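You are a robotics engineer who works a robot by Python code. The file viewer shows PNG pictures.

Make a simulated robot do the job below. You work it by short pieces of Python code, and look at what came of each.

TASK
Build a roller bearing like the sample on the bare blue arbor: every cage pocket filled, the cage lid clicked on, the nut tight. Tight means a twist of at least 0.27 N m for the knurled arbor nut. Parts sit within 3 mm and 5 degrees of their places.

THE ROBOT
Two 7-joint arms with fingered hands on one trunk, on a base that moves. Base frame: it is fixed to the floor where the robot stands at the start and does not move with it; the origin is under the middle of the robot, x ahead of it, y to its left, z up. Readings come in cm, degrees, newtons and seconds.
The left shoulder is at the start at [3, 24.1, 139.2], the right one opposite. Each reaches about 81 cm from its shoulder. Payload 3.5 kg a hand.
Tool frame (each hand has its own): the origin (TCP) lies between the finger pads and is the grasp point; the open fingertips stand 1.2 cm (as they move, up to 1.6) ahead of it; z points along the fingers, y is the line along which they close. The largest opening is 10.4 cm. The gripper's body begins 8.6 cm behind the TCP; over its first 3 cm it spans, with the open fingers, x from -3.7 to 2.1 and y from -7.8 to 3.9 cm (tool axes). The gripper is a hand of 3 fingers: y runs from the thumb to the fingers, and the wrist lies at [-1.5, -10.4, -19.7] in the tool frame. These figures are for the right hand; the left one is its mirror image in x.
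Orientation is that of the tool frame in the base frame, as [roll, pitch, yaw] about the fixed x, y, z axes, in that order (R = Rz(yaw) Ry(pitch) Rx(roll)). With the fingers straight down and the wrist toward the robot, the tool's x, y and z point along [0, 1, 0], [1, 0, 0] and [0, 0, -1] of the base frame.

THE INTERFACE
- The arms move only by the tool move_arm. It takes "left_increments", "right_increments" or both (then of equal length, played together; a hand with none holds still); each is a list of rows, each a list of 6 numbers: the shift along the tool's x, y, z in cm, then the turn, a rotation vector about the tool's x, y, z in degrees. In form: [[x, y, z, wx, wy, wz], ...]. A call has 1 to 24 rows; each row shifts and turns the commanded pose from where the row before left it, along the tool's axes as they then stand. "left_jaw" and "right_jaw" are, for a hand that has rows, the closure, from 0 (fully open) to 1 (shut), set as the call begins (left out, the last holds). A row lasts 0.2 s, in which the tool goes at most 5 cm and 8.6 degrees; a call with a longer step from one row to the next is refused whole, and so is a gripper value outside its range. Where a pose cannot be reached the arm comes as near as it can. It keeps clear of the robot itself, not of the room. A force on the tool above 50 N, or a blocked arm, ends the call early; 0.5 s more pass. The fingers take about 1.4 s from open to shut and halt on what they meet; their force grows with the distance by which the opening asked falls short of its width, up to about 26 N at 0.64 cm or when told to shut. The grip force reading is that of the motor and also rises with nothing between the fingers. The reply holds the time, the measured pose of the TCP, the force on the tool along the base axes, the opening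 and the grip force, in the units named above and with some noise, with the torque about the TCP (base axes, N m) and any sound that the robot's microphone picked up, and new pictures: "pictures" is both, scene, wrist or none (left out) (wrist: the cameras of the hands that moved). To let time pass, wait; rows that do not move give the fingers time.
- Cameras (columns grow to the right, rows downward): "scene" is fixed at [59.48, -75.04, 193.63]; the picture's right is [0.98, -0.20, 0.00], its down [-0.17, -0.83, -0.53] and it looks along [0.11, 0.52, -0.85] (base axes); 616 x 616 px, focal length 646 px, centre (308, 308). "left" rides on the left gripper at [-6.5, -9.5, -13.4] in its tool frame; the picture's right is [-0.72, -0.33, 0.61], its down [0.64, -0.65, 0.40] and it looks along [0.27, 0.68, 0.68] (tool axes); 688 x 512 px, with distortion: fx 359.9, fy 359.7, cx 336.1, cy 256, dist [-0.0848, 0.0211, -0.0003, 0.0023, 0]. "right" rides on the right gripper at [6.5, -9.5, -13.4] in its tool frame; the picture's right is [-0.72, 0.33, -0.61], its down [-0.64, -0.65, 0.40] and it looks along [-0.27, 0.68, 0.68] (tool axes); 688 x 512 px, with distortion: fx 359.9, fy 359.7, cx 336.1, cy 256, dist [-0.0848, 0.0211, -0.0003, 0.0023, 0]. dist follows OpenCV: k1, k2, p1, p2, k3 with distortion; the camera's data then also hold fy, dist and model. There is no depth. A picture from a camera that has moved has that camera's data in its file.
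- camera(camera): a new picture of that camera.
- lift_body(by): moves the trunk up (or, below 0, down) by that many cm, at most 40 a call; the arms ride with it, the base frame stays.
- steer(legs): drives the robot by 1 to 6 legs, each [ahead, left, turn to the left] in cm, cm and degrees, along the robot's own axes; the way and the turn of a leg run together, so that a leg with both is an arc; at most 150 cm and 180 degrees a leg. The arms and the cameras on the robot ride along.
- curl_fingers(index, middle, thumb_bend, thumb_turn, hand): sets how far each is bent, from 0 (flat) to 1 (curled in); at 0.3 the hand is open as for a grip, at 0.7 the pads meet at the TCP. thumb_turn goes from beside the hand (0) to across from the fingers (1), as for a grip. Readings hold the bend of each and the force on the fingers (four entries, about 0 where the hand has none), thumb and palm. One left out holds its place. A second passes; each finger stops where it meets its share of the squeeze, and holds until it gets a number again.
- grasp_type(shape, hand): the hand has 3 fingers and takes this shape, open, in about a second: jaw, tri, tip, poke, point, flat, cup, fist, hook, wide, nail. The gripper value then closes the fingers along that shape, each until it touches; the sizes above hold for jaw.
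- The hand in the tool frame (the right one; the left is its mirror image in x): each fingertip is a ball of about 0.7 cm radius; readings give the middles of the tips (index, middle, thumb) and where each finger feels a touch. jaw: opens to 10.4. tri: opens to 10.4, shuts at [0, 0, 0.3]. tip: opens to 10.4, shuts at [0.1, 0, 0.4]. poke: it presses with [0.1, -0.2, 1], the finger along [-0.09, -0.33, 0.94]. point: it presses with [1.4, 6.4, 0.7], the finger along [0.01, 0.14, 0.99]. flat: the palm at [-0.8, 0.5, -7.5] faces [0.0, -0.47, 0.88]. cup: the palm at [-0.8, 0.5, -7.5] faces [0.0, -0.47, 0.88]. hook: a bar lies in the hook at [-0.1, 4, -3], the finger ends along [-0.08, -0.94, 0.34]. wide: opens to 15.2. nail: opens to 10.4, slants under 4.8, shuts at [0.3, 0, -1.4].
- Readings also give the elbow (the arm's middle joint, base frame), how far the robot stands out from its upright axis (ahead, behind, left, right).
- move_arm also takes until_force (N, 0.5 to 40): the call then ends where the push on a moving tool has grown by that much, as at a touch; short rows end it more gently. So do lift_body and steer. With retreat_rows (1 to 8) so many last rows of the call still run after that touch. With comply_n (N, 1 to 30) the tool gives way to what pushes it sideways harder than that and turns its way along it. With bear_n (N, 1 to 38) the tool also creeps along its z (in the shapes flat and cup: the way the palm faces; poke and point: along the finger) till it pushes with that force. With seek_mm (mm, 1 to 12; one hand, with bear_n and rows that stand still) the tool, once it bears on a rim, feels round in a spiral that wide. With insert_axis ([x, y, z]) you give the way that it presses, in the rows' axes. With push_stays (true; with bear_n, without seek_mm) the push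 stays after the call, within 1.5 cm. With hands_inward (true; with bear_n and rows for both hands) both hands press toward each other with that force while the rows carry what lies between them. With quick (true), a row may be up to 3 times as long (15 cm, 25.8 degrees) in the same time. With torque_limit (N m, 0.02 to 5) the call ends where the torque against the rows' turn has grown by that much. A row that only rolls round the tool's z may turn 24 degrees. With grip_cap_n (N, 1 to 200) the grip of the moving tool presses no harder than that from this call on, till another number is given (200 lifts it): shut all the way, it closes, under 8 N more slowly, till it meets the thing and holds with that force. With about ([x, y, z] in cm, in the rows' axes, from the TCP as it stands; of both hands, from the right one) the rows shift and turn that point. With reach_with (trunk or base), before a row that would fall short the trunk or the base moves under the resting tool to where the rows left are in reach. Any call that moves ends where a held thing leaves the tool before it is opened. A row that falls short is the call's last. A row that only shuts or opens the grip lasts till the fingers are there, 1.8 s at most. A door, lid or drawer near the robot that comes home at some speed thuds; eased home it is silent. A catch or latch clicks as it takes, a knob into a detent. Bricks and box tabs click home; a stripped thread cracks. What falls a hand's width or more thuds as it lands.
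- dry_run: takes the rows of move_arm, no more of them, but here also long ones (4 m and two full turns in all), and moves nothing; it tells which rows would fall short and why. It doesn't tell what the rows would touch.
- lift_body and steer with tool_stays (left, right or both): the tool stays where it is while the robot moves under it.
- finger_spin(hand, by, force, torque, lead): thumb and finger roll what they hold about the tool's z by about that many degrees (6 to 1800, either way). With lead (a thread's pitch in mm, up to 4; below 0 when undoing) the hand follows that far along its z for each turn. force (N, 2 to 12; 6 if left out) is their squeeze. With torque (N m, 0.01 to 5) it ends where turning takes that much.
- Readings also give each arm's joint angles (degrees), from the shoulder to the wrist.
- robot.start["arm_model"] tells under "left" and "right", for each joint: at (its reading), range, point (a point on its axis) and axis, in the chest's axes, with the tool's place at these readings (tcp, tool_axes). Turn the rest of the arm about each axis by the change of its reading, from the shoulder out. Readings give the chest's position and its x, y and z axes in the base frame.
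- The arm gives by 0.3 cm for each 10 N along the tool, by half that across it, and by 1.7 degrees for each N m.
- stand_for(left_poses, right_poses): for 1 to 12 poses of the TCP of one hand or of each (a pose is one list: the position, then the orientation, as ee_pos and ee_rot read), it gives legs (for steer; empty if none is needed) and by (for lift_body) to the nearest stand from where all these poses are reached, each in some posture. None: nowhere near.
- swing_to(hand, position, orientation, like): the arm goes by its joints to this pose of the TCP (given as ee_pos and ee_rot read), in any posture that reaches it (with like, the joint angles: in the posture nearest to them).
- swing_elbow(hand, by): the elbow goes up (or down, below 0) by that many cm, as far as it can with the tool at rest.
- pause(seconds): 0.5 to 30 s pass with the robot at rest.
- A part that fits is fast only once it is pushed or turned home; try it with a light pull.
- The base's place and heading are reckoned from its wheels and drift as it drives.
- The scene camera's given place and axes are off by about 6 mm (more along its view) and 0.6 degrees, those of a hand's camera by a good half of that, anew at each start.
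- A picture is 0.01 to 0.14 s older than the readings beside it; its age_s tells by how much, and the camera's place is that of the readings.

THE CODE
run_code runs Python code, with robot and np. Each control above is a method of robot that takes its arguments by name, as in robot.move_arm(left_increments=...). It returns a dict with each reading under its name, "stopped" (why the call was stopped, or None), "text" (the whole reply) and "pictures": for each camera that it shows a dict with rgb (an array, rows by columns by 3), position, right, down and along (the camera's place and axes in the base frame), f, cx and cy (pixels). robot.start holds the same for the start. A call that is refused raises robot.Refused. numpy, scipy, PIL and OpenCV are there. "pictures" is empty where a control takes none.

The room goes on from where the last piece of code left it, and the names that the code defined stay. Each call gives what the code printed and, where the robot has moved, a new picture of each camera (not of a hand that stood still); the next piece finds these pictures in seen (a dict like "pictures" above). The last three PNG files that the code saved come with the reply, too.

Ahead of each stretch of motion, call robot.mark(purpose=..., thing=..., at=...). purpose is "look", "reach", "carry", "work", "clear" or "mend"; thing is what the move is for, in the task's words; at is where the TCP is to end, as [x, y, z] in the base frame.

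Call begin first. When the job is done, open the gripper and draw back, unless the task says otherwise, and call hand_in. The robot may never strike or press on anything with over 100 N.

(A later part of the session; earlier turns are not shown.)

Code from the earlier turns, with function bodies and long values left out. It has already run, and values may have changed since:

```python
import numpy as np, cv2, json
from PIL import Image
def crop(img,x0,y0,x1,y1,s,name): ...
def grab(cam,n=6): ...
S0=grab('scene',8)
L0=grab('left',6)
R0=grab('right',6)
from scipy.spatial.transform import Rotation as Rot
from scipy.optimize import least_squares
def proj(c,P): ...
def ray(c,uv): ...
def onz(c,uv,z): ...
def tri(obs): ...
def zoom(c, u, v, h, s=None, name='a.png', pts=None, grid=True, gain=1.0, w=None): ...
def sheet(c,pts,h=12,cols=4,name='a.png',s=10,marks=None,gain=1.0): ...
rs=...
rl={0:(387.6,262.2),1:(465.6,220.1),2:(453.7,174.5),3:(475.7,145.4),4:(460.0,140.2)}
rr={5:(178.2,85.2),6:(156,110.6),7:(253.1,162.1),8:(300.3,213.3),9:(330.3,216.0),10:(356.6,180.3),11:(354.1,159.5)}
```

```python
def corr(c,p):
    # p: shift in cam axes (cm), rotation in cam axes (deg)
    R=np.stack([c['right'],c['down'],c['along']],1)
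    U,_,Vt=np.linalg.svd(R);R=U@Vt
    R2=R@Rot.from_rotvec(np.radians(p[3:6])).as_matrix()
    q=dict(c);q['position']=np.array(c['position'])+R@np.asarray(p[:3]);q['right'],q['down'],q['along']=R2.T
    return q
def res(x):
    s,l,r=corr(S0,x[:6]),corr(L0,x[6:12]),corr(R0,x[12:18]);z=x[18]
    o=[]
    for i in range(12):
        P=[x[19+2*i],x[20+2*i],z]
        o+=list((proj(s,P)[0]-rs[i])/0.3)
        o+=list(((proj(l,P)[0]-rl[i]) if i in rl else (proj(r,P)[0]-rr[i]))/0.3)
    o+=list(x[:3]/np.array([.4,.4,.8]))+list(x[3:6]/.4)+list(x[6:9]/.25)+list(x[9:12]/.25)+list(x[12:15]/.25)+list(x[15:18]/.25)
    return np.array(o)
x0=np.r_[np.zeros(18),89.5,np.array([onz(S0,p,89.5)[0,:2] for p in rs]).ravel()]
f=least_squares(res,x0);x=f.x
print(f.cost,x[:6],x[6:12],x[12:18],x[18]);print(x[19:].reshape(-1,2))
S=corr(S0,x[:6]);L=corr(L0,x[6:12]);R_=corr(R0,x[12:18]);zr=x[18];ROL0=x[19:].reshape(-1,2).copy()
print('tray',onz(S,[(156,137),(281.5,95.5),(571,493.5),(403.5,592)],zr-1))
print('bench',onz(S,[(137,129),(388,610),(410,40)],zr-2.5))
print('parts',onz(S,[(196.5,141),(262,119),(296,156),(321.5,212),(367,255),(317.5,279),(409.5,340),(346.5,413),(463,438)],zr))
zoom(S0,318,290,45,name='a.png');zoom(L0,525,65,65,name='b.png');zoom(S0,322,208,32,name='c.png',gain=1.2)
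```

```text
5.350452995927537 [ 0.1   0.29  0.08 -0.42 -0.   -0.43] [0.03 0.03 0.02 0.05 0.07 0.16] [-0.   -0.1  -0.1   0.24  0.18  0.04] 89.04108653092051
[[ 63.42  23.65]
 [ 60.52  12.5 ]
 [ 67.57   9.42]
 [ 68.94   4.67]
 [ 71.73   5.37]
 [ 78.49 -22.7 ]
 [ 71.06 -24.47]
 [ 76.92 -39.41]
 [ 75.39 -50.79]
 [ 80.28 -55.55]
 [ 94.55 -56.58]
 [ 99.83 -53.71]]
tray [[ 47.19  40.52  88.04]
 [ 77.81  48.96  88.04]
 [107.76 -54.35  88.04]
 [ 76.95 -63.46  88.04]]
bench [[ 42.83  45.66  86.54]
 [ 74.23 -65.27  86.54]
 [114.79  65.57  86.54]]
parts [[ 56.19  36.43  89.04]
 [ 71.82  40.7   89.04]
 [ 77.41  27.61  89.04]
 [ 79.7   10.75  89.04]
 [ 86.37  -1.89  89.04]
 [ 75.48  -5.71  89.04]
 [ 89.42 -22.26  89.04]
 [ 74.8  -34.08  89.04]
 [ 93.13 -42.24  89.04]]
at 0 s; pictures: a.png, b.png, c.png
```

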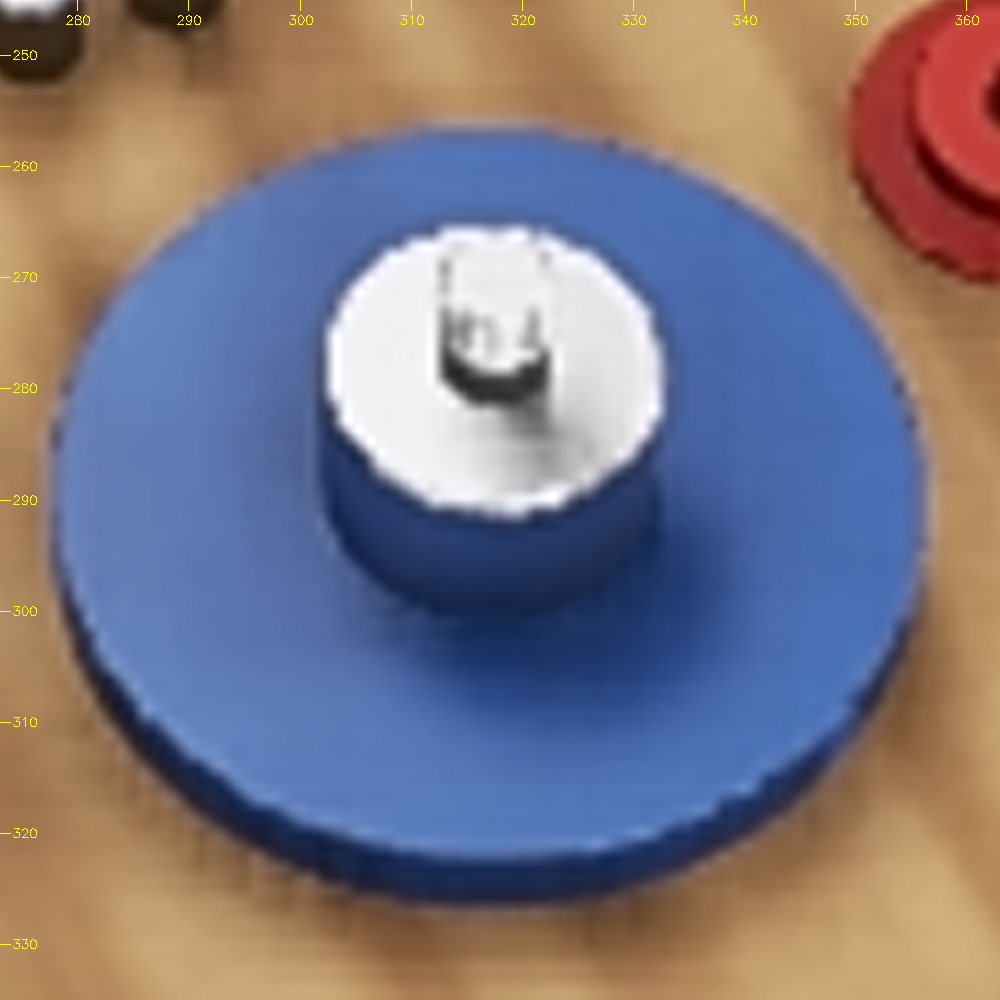

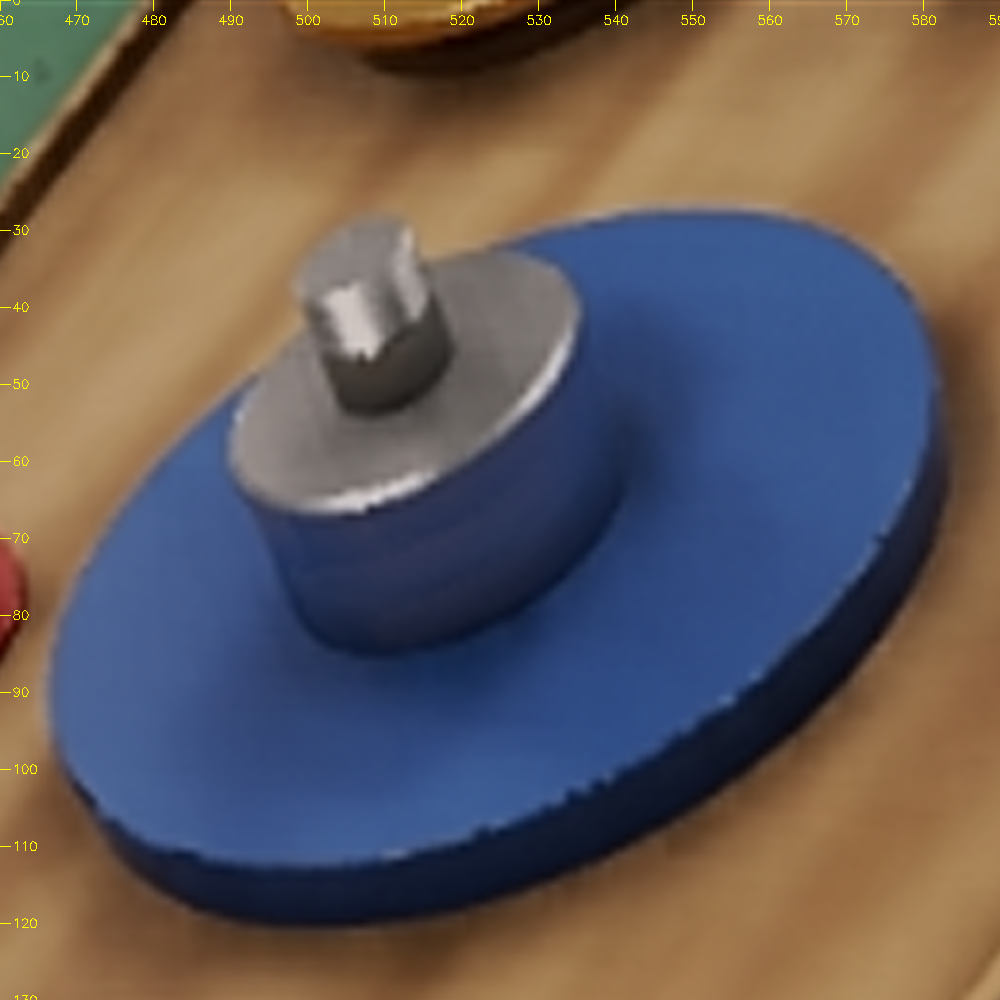

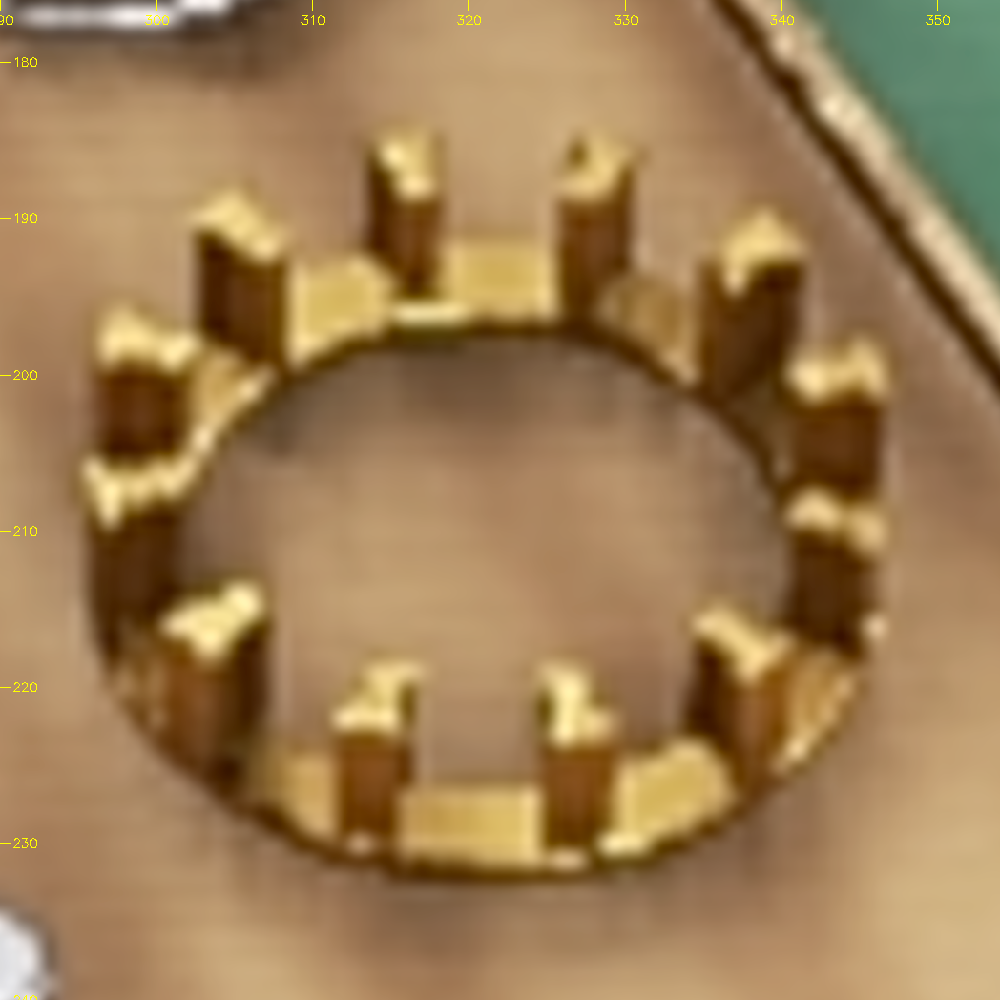

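```python
from scipy.ndimage import map_coordinates, gaussian_filter
def circ(x,y,z,r,th=None):
    if th is None: th=np.linspace(0,2*np.pi,90,endpoint=False)
    return np.stack([x+r*np.cos(th),y+r*np.sin(th),np.full(len(th),z)],1)
def arc(c,x,y,side,n=90,half=80):
    a=np.arctan2(c['position'][1]-y,c['position'][0]-x)
    if side=='near': return a+np.radians(np.linspace(-half,half,n//2))
    if side=='far': return a+np.pi+np.radians(np.linspace(-half,half,n//2))
    if side=='all': return np.linspace(0,2*np.pi,n,endpoint=False)
    return np.radians(np.asarray(side,float))
def edges(c,cir,th,w=2.0,sig=0.6,thr=6):
    if '_g' not in c or c.get('_gs')!=sig:
        c['_g']=[gaussian_filter(c['rgb'][...,k].astype(float),sig) for k in range(3)];c['_gs']=sig
    p=proj(c,circ(*cir,th));p2=proj(c,circ(*cir,th+1e-3));t=p2-p;t/=np.linalg.norm(t,axis=1,keepdims=True);n=np.stack([t[:,1],-t[:,0]],1)
    s=np.arange(-w-0.5,w+0.51,0.1)
    Q=p[:,None,:]+s[None,:,None]*n[:,None,:]
    V=np.stack([map_coordinates(g,[Q[...,1],Q[...,0]],order=1,mode='nearest') for g in c['_g']],-1)
    G=np.linalg.norm(V[:,10:]-V[:,:-10],axis=-1);ss=s[5:-5]
    k=G.argmax(1);ok=(k>0)&(k<len(ss)-1)&(G.max(1)>thr)
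    H,W=c['rgb'].shape[:2];ok&=(p[:,0]>2)&(p[:,0]<W-3)&(p[:,1]>2)&(p[:,1]<H-3)
    return th[ok],(p+ss[k][:,None]*n)[ok],n[ok]
def fitc(model,x0,ws=(3,2,1.2),prior=None,verb=True):
    # model(x)-> list of (cam,(x,y,z,r),side)
    x=np.array(x0,float)
    for w in ws:
        E=[edges(c,cir,arc(c,cir[0],cir[1],sd),w) for c,cir,sd in model(x)]
        def rs_(x):
            o=[np.sum((proj(c,circ(*cir,e[0]))-e[1])*e[2],1) for (c,cir,sd),e in zip(model(x),E) if len(e[0])]
            if prior: o.append(np.asarray(prior(x),float))
            return np.concatenate(o)
        f=least_squares(rs_,x,loss='cauchy',f_scale=0.4);x=f.x
    if verb: print('fit',x,'med res',np.median(np.abs(f.fun)).round(2),'n',len(f.fun))
    return x
def show(c,cirs,name,h=None,gain=1.0,pad=1.25):
    P=np.vstack([proj(c,circ(*k)) for k in cirs]);m=(P.max(0)+P.min(0))/2
    h=h or (P.max(0)-P.min(0)).max()/2*pad
    return zoom(c,m[0],m[1],h,name=name,pts=P,gain=gain)
# start guesses
print(tri([(S,(317.3,288.8)),(L,(524,69))]), tri([(S,(317.5,278.3)),(L,(512.5,49.5))]), tri([(S,(317.5,269.5)),(L,(506,33.5))]))
print(onz(S,[(277.5,289),(356.5,289)],88.5),onz(S,[(302.3,278),(332.7,278)],91.5),onz(S,[(312.5,275),(322.3,275)],93))
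def m(x):
    cx,cy,zt,rb,zb,z2,r2=x
    return [(S,(cx,cy,zt,rb),'all'),(L,(cx,cy,zt,rb),'all'),(R_,(cx,cy,zt,rb),'all'),(S,(cx,cy,zb,rb),'near'),(L,(cx,cy,zb,rb),'near'),(R_,(cx,cy,zb,rb),'near'),(S,(cx,cy,z2,r2),'all'),(L,(cx,cy,z2,r2),'all'),(L,(cx,cy,zt,r2),'near'),(R_,(cx,cy,zt,r2),'near')]
xa=fitc(m,[75.1,-7.6,88.5,7.6,87,91.7,2.9],ws=(5,3,2,1.2))
cs=[k[1] for k in m(xa)]
show(S,cs,'a.png');show(L,cs,'b.png');show(R_,cs,'c.png')
```

```text
(array([74.86, -7.76, 88.38]), [array([-0.9,  1.2]), array([-2.1, -0.3])]) (array([75.06, -7.53, 91.99]), [array([-0. ,  0.1]), array([-0.1, -0. ])]) (array([75.03, -7.43, 94.75]), [array([-0.1,  0.1]), array([-0.1, -0. ])])
[[67.46 -6.18 88.5 ]
 [82.54 -9.09 88.5 ]] [[72.31 -6.57 91.5 ]
 [78.   -7.67 91.5 ]] [[74.14 -7.27 93.  ]
 [75.95 -7.62 93.  ]]
fit [75.04 -7.47 88.46  7.68 86.82 92.06  2.92] med res 0.28 n 615
at 0 s; pictures: a.png, b.png, c.png
```

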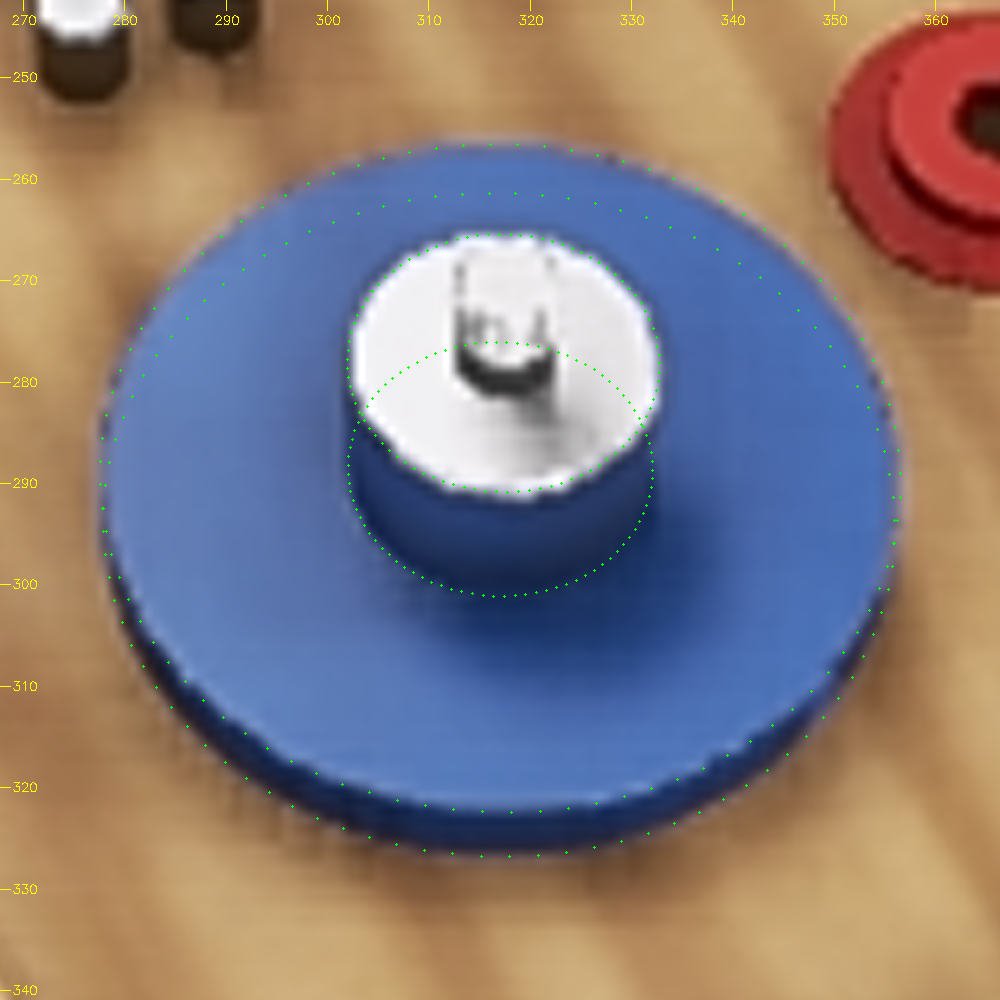

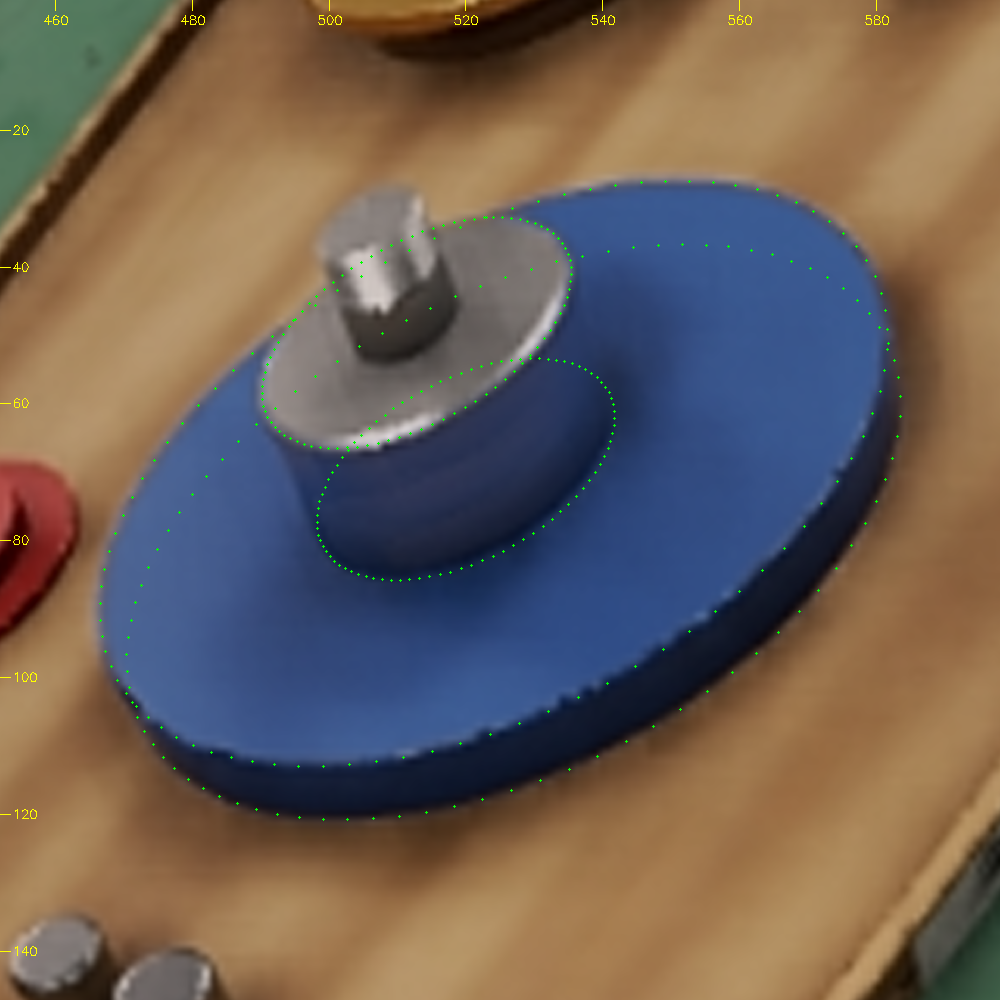

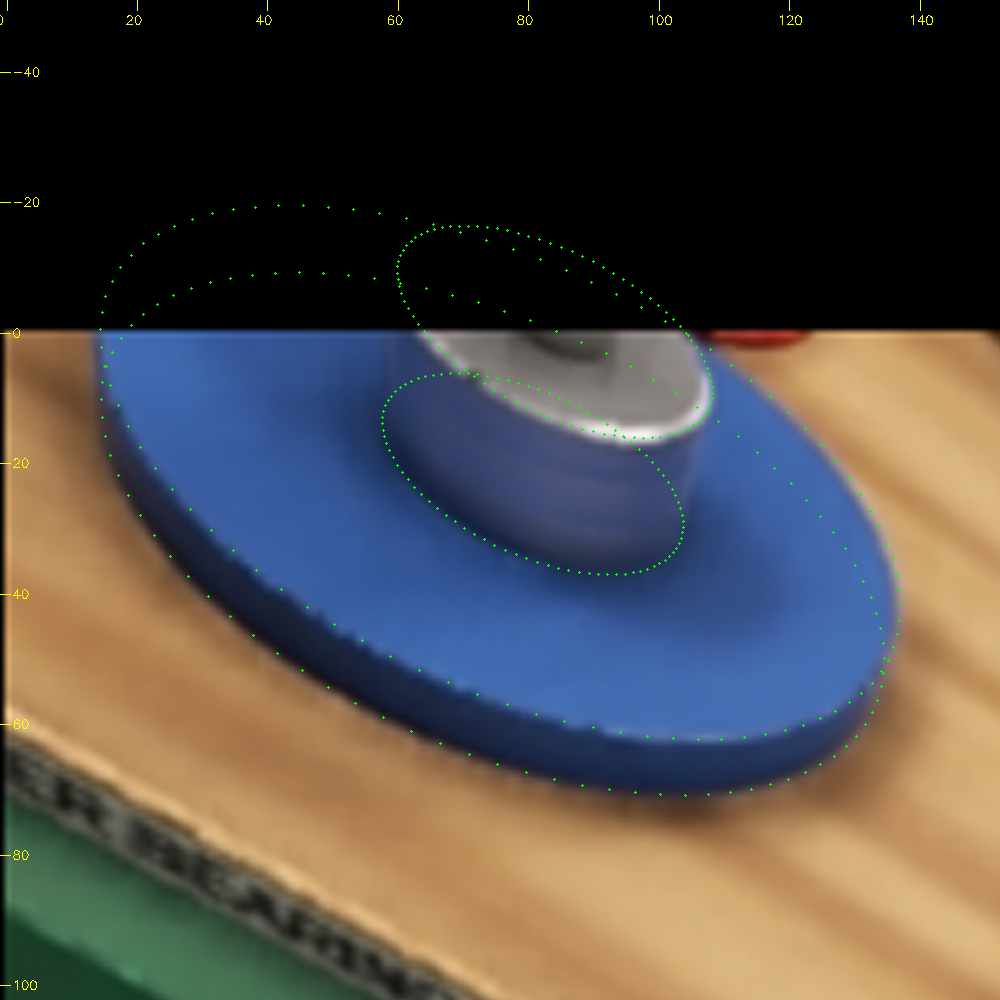

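```python
Z0=86.85
def guess(c,u0,u1,v,z):
    P=onz(c,[(u0,v),(u1,v)],z);return P.mean(0),np.linalg.norm(P[0]-P[1])/2
print('outer',guess(S,232.5,291.3,119.3,90.8),guess(S,236.3,287.5,119.3,90.8))
print('inner',guess(S,278,313.3,156,90.4),guess(S,282.7,309,156,90.4),guess(S,277,315,164,87.4))
print('black',guess(S,178,215,141,88.5),guess(S,183.3,210,141,88.5))
print('cage',guess(S,295.7,346.7,212,87.2),guess(S,301,341,212,87.2))
print('lid',guess(S,379.5,439,340,88.5),guess(S,386.5,432,340,88.5))
print('sample',guess(S,421.5,503.5,439,92.3),guess(S,427,498,439,92.3),guess(S,429,496,439,92.3),guess(S,437,488,438.5,92.3),guess(S,441.5,485,437,92.6),guess(S,454.5,477.5,431.5,95))
zoom(S,409,340,40,name='a.png');zoom(R_,211,64,40,name='b.png');zoom(L,400,153,45,name='c.png',gain=1.4)
```

```text
outer (array([71.58, 38.66, 90.8 ]), np.float64(6.695156166119297)) (array([71.58, 38.66, 90.8 ]), np.float64(5.8297957519272625))
inner (array([77.1 , 26.28, 90.4 ]), np.float64(3.871280341095603)) (array([77.14, 26.27, 90.4 ]), np.float64(2.884278016283531)) (array([77.24, 26.8 , 87.4 ]), np.float64(4.250647986680257))
black (array([56.17, 37.01, 88.5 ]), np.float64(4.196145303460062)) (array([56.21, 37.  , 88.5 ]), np.float64(3.028036894651641))
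cage (array([79.99, 12.28, 87.2 ]), np.float64(5.4282942786054456)) (array([79.95, 12.28, 87.2 ]), np.float64(4.257472183451817))
lid (array([ 89.53, -21.98,  88.5 ]), np.float64(5.517738957156408)) (array([ 89.53, -21.98,  88.5 ]), np.float64(4.219447362563509))
sample (array([ 91.95, -43.42,  92.3 ]), np.float64(6.714936712393969)) (array([ 91.95, -43.42,  92.3 ]), np.float64(5.814152419648461)) (array([ 91.95, -43.42,  92.3 ]), np.float64(5.486594506018378)) (array([ 91.98, -43.34,  92.3 ]), np.float64(4.1781448364348055)) (array([ 92.08, -43.21,  92.6 ]), np.float64(3.5577259788813995)) (array([ 92.03, -43.17,  95.  ]), np.float64(1.8450484295619531))
at 0 s; pictures: a.png, b.png, c.png
```

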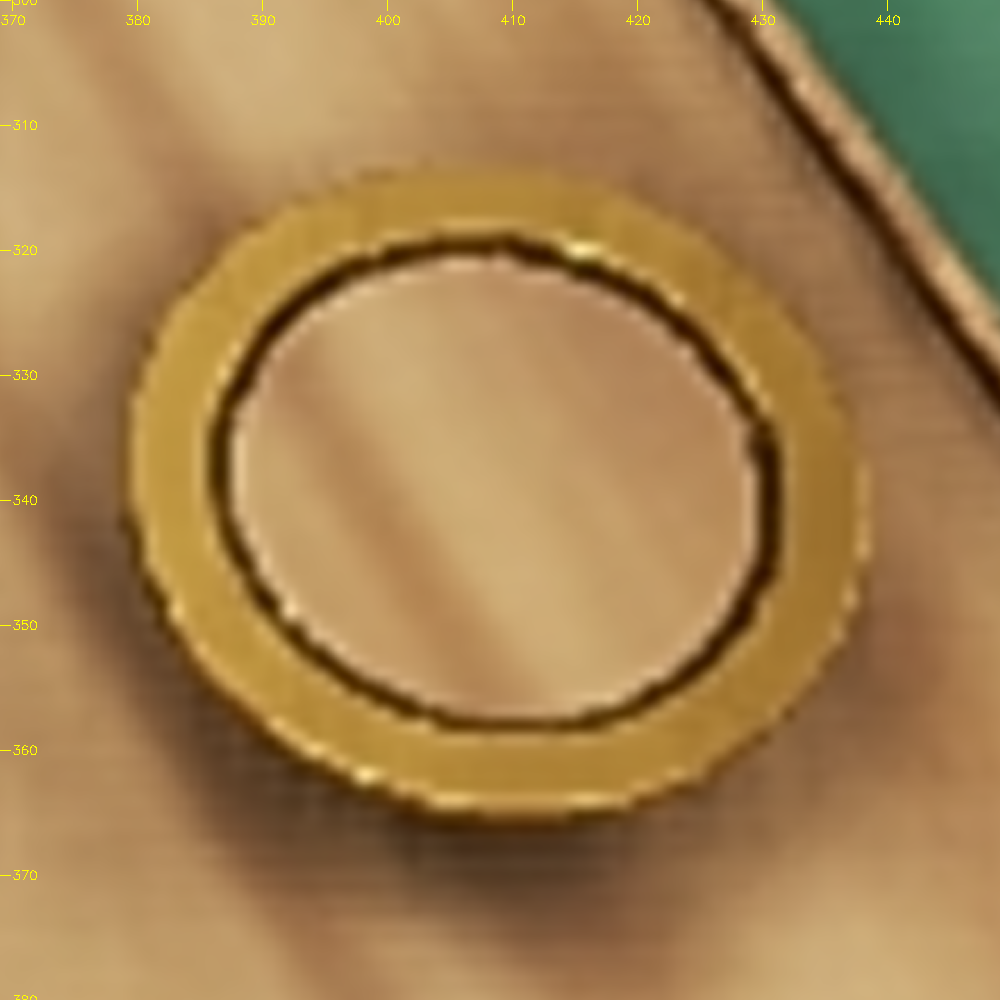

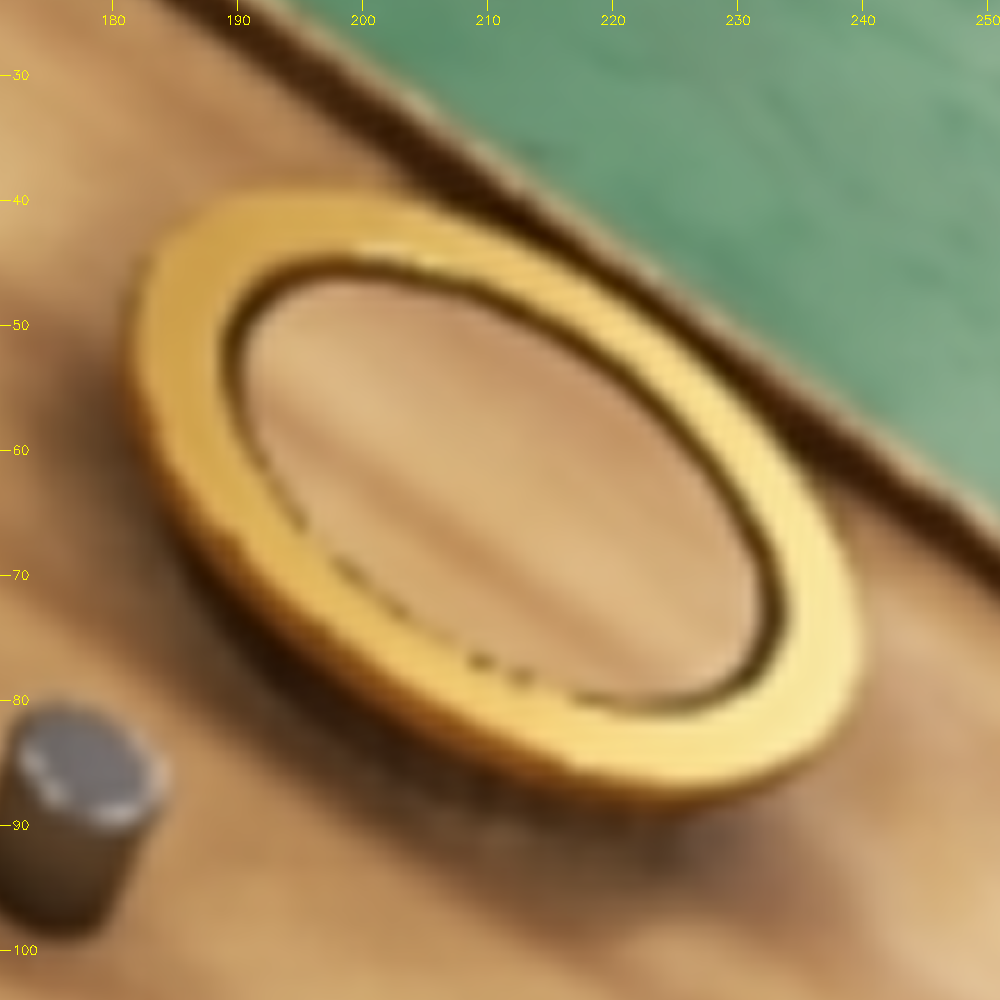

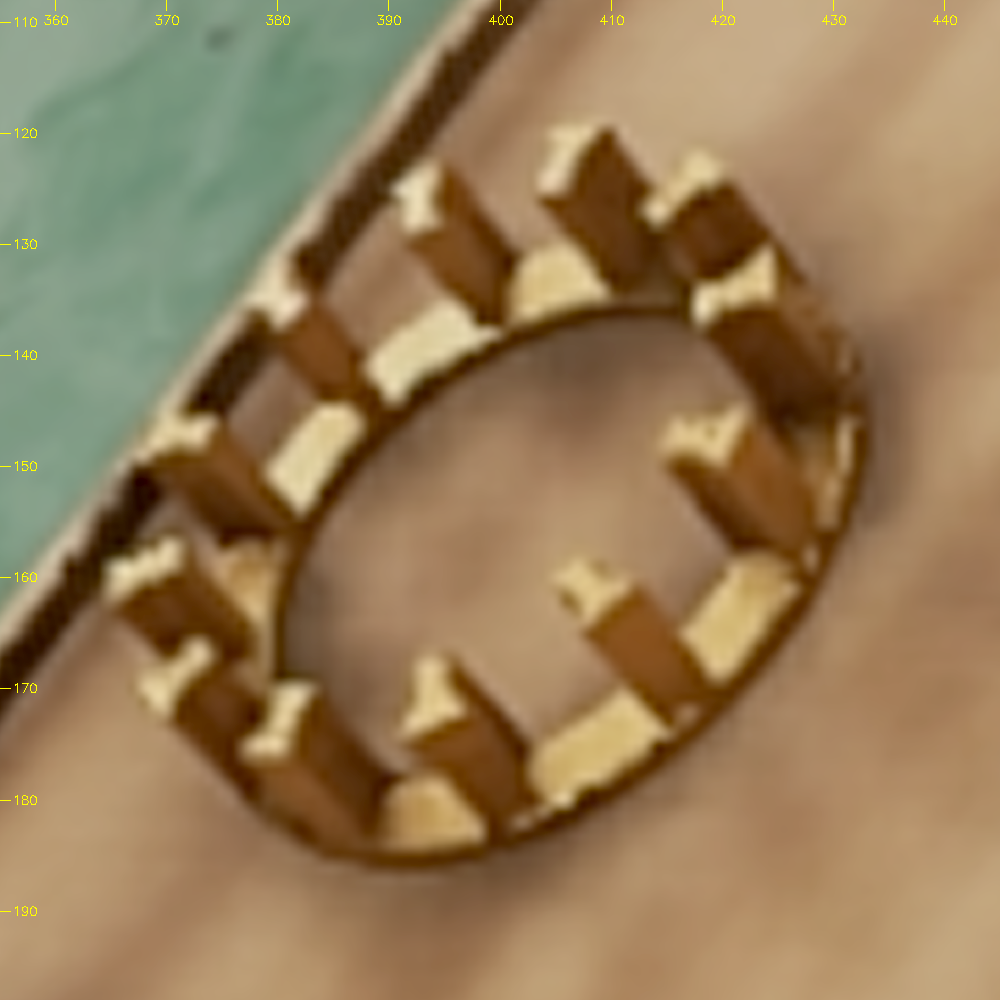

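```python
def mo(x):
    cx,cy,zt,ro,ri=x
    return [(S,(cx,cy,zt,ro),'all'),(S,(cx,cy,zt,ri),'all'),(S,(cx,cy,Z0,ri),'far'),(S,(cx,cy,Z0,ro),'near'),(L,(cx,cy,zt,ro),np.linspace(-160,-80,40)),(L,(cx,cy,zt,ri),np.linspace(-160,-80,40))]
xo=fitc(mo,[71.6,38.7,90.8,6.7,5.83])
def mi(x):
    cx,cy,zt,ro,ri,zf,rf=x
    return [(S,(cx,cy,zt,ro),'all'),(S,(cx,cy,zt,ri),'all'),(S,(cx,cy,zf,rf),'near'),(L,(cx,cy,zt,ro),np.linspace(-190,0,60)),(L,(cx,cy,zt,ri),np.linspace(-190,0,60)),(L,(cx,cy,zf,rf),np.linspace(-190,-80,40))]
xi=fitc(mi,[77.15,26.5,90.2,3.88,2.95,87.4,4.25])
def mb(x):
    cx,cy,zt,ro,ri=x
    return [(S,(cx,cy,zt,ro),'far'),(S,(cx,cy,zt,ri),'near'),(L,(cx,cy,zt,ro),np.linspace(-90,0,40)),(L,(cx,cy,zt,ri),np.linspace(-160,-90,40))]
print(tri([(S,(196.7,141)),(L,(333,360))]))
xb=fitc(mb,[56.2,36.2,89.3,4.2,3.03])
cs=[k[1] for k in mo(xo)+mi(xi)+mb(xb)]
show(S,cs,'a.png',pad=1.05);show(L,cs,'b.png',pad=1.05,gain=1.4)
```

```text
Traceback (most recent call last):
  File "code9", line 5, in <module>
    xo=fitc(mo,[71.6,38.7,90.8,6.7,5.83])
  File "code7", line 27, in fitc
    E=[edges(c,cir,arc(c,cir[0],cir[1],sd),w) for c,cir,sd in model(x)]
                   ~~~^^^^^^^^^^^^^^^^^^^^
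  File "code7", line 8, in arc
    if side=='near': return a+np.radians(np.linspace(-half,half,n//2))
       ^^^^^^^^^^^^
ValueError: The truth value of an array with more than one element is ambiguous. Use a.any() or a.all()
at 0 s; pictures: none, as the robot has not moved
```

```python
def arc(c,x,y,side,n=90,half=80):
    if not isinstance(side,str): return np.radians(np.asarray(side,float))
    a=np.arctan2(c['position'][1]-y,c['position'][0]-x)
    if side=='near': return a+np.radians(np.linspace(-half,half,n//2))
    if side=='far': return a+np.pi+np.radians(np.linspace(-half,half,n//2))
    return np.linspace(0,2*np.pi,n,endpoint=False)
def mo(x):
    cx,cy,zt,ro,ri=x
    return [(S,(cx,cy,zt,ro),'all'),(S,(cx,cy,zt,ri),'all'),(S,(cx,cy,Z0,ri),'far'),(S,(cx,cy,Z0,ro),'near'),(L,(cx,cy,zt,ro),np.linspace(-160,-80,40)),(L,(cx,cy,zt,ri),np.linspace(-160,-80,40))]
xo=fitc(mo,[71.6,38.7,90.8,6.7,5.83])
def mi(x):
    cx,cy,zt,ro,ri,zf,rf=x
    return [(S,(cx,cy,zt,ro),'all'),(S,(cx,cy,zt,ri),'all'),(S,(cx,cy,zf,rf),'near'),(L,(cx,cy,zt,ro),np.linspace(-190,0,60)),(L,(cx,cy,zt,ri),np.linspace(-190,0,60)),(L,(cx,cy,zf,rf),np.linspace(-190,-80,40))]
xi=fitc(mi,[77.15,26.5,90.2,3.88,2.95,87.4,4.25])
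def mb(x):
    cx,cy,zt,ro,ri=x
    return [(S,(cx,cy,zt,ro),'far'),(S,(cx,cy,zt,ri),'near'),(L,(cx,cy,zt,ro),np.linspace(-90,0,40)),(L,(cx,cy,zt,ri),np.linspace(-160,-90,40))]
print(tri([(S,(196.7,141)),(L,(333,360))]))
xb=fitc(mb,[56.2,36.2,89.3,4.2,3.03])
cs=[k[1] for k in mo(xo)+mi(xi)+mb(xb)]
show(S,cs,'a.png',pad=1.05);show(L,cs,'b.png',pad=1.05,gain=1.4)
```

```text
fit [71.66 39.4  90.26  6.71  5.89] med res 0.24 n 309
fit [77.18 26.4  90.33  3.81  2.92 87.4   3.49] med res 0.28 n 310
(array([56.36, 36.9 , 88.97]), [array([ 0.4, -1.3]), array([2.2, 0.4])])
fit [56.22 36.68 89.03  4.22  2.93] med res 0.18 n 152
at 0 s; pictures: a.png, b.png
```

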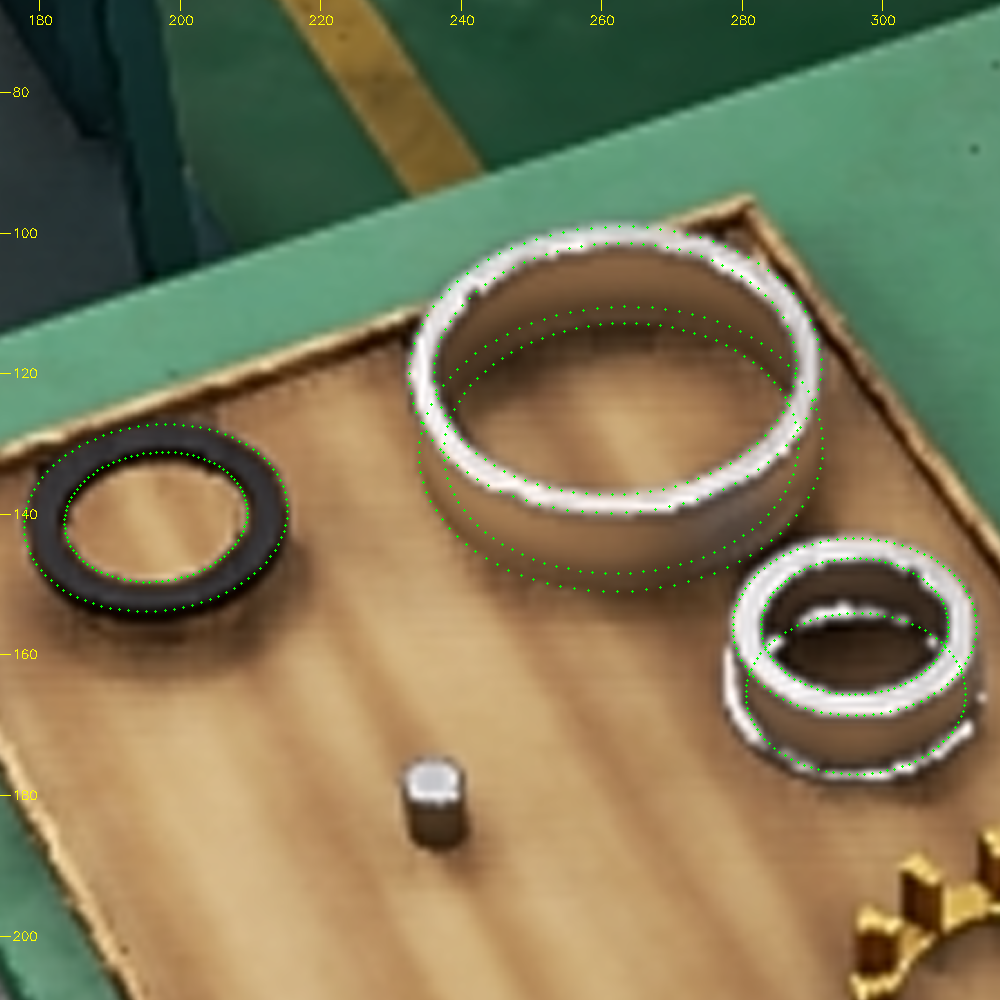

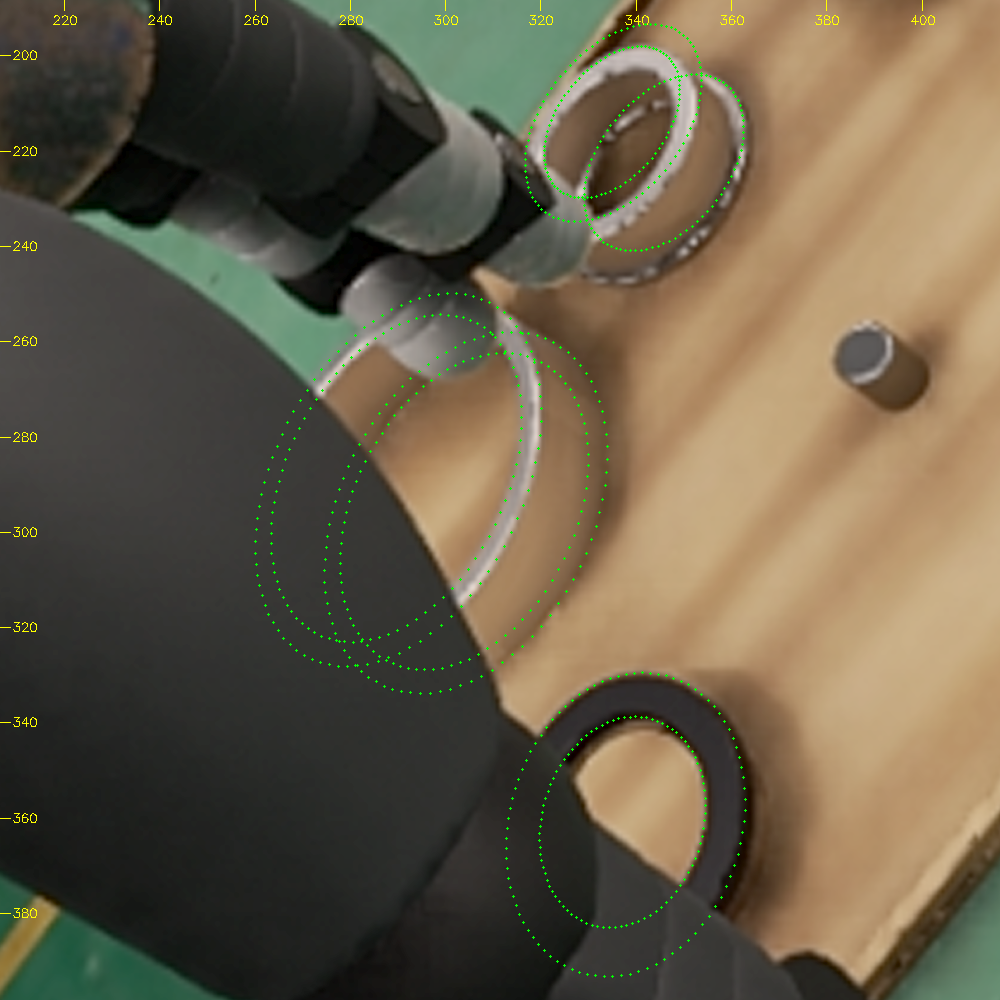

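```python
xi=fitc(mi,[77.25,27.1,89.7,3.88,2.95,87.2,4.25],ws=(1.5,1.2,1))
def ml(x):
    cx,cy,zt,ro,ri=x
    return [(S,(cx,cy,zt,ro),'far'),(S,(cx,cy,zt,ri),'all'),(R_,(cx,cy,zt,ro),'far'),(R_,(cx,cy,zt,ri),'far')]
print(tri([(S,(408.8,339)),(R_,(211,63))]))
xl=fitc(ml,[89.3,-22.2,89.0,5.5,4.25],ws=(1.5,1,0.8))
def ms(x):
    cx,cy,zt,ro,zb,rb,zl,rl_=x
    return [(S,(cx,cy,zt,ro),'all'),(R_,(cx,cy,zt,ro),'all'),(S,(cx,cy,zb,ro),'near'),(R_,(cx,cy,zb,ro),'near'),(S,(cx,cy,Z0,rb),'near'),(R_,(cx,cy,Z0,rb),'near'),(S,(cx,cy,zl,rl_),'all'),(R_,(cx,cy,zl,rl_),'all')]
xs=fitc(ms,[92.05,-43.2,92.0,6.7,88.46,7.68,91.9,5.5],ws=(1.5,1,.8))
print('red top',tri([(S,(366.8,254.2)),(L,(440.7,80.2))]),'nut',tri([(S,(346.7,412.7)),(R_,(217,146.3))]),'sample nut',tri([(S,(465.7,431.7)),(R_,(322.5,119.5))]))
a=show(S,[k[1] for k in ms(xs)],None);b=show(R_,[k[1] for k in ms(xs)],None);Image.fromarray(np.hstack([a[:990],b[:990]])).save('a.png')
a=show(S,[k[1] for k in mi(xi)],None);b=show(L,[k[1] for k in mi(xi)],None,gain=1.4);Image.fromarray(np.hstack([a[:990],b[:990]])).save('b.png')
ims=[zoom(S,367,257,22,s=12,name=None),zoom(L,444,85,22,s=12,name=None,gain=1.4),zoom(S,346,414,22,s=12,name=None,gain=1.8),zoom(R_,216,148,22,s=12,name=None,gain=1.8)]
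Image.fromarray(np.vstack([np.hstack(ims[:2]),np.hstack(ims[2:])])).save('c.png')
```

```text
fit [77.33 27.14 89.61  3.81  2.93 87.11  4.14] med res 0.21 n 372
(array([ 89.49, -21.69,  88.61]), [array([-0.1, -0.6]), array([0.3, 0.6])])
fit [ 89.32 -21.91  89.06   5.43   4.24] med res 0.23 n 211
fit [ 92.06 -43.1   92.06   6.68  88.75   7.67  91.88   5.48] med res 0.24 n 453
red top (array([86.71, -0.86, 87.95]), [array([ 0.1, -0.3]), array([0.4, 0.1])]) nut (array([ 74.99, -33.66,  88.11]), [array([-0., -0.]), array([0., 0.])]) sample nut (array([ 92.  , -43.12,  94.99]), [array([-0. , -0.4]), array([0.1, 0.4])])
Traceback (most recent call last):
  File "code11", line 15, in <module>
    ims=[zoom(S,367,257,22,s=12,name=None),zoom(L,444,85,22,s=12,name=None,gain=1.4),zoom(S,346,414,22,s=12,name=None,gain=1.8),zoom(R_,216,148,22,s=12,name=None,gain=1.8)]
         ~~~~^^^^^^^^^^^^^^^^^^^^^^^^^^^^^
  File "code3", line 36, in zoom
    im=cv2.warpAffine(c['rgb'],M,(int(2*w*s),int(2*h*s)),flags=cv2.INTER_CUBIC)
cv2.error: OpenCV(4.12.0) /io/opencv/modules/imgproc/src/imgwarp.cpp:2729: error: (-215:Assertion failed) (M0.type() == CV_32F || M0.type() == CV_64F) && M0.rows == 2 && M0.cols == 3 in function 'warpAffine'
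at 0 s; pictures: a.png, b.png
```

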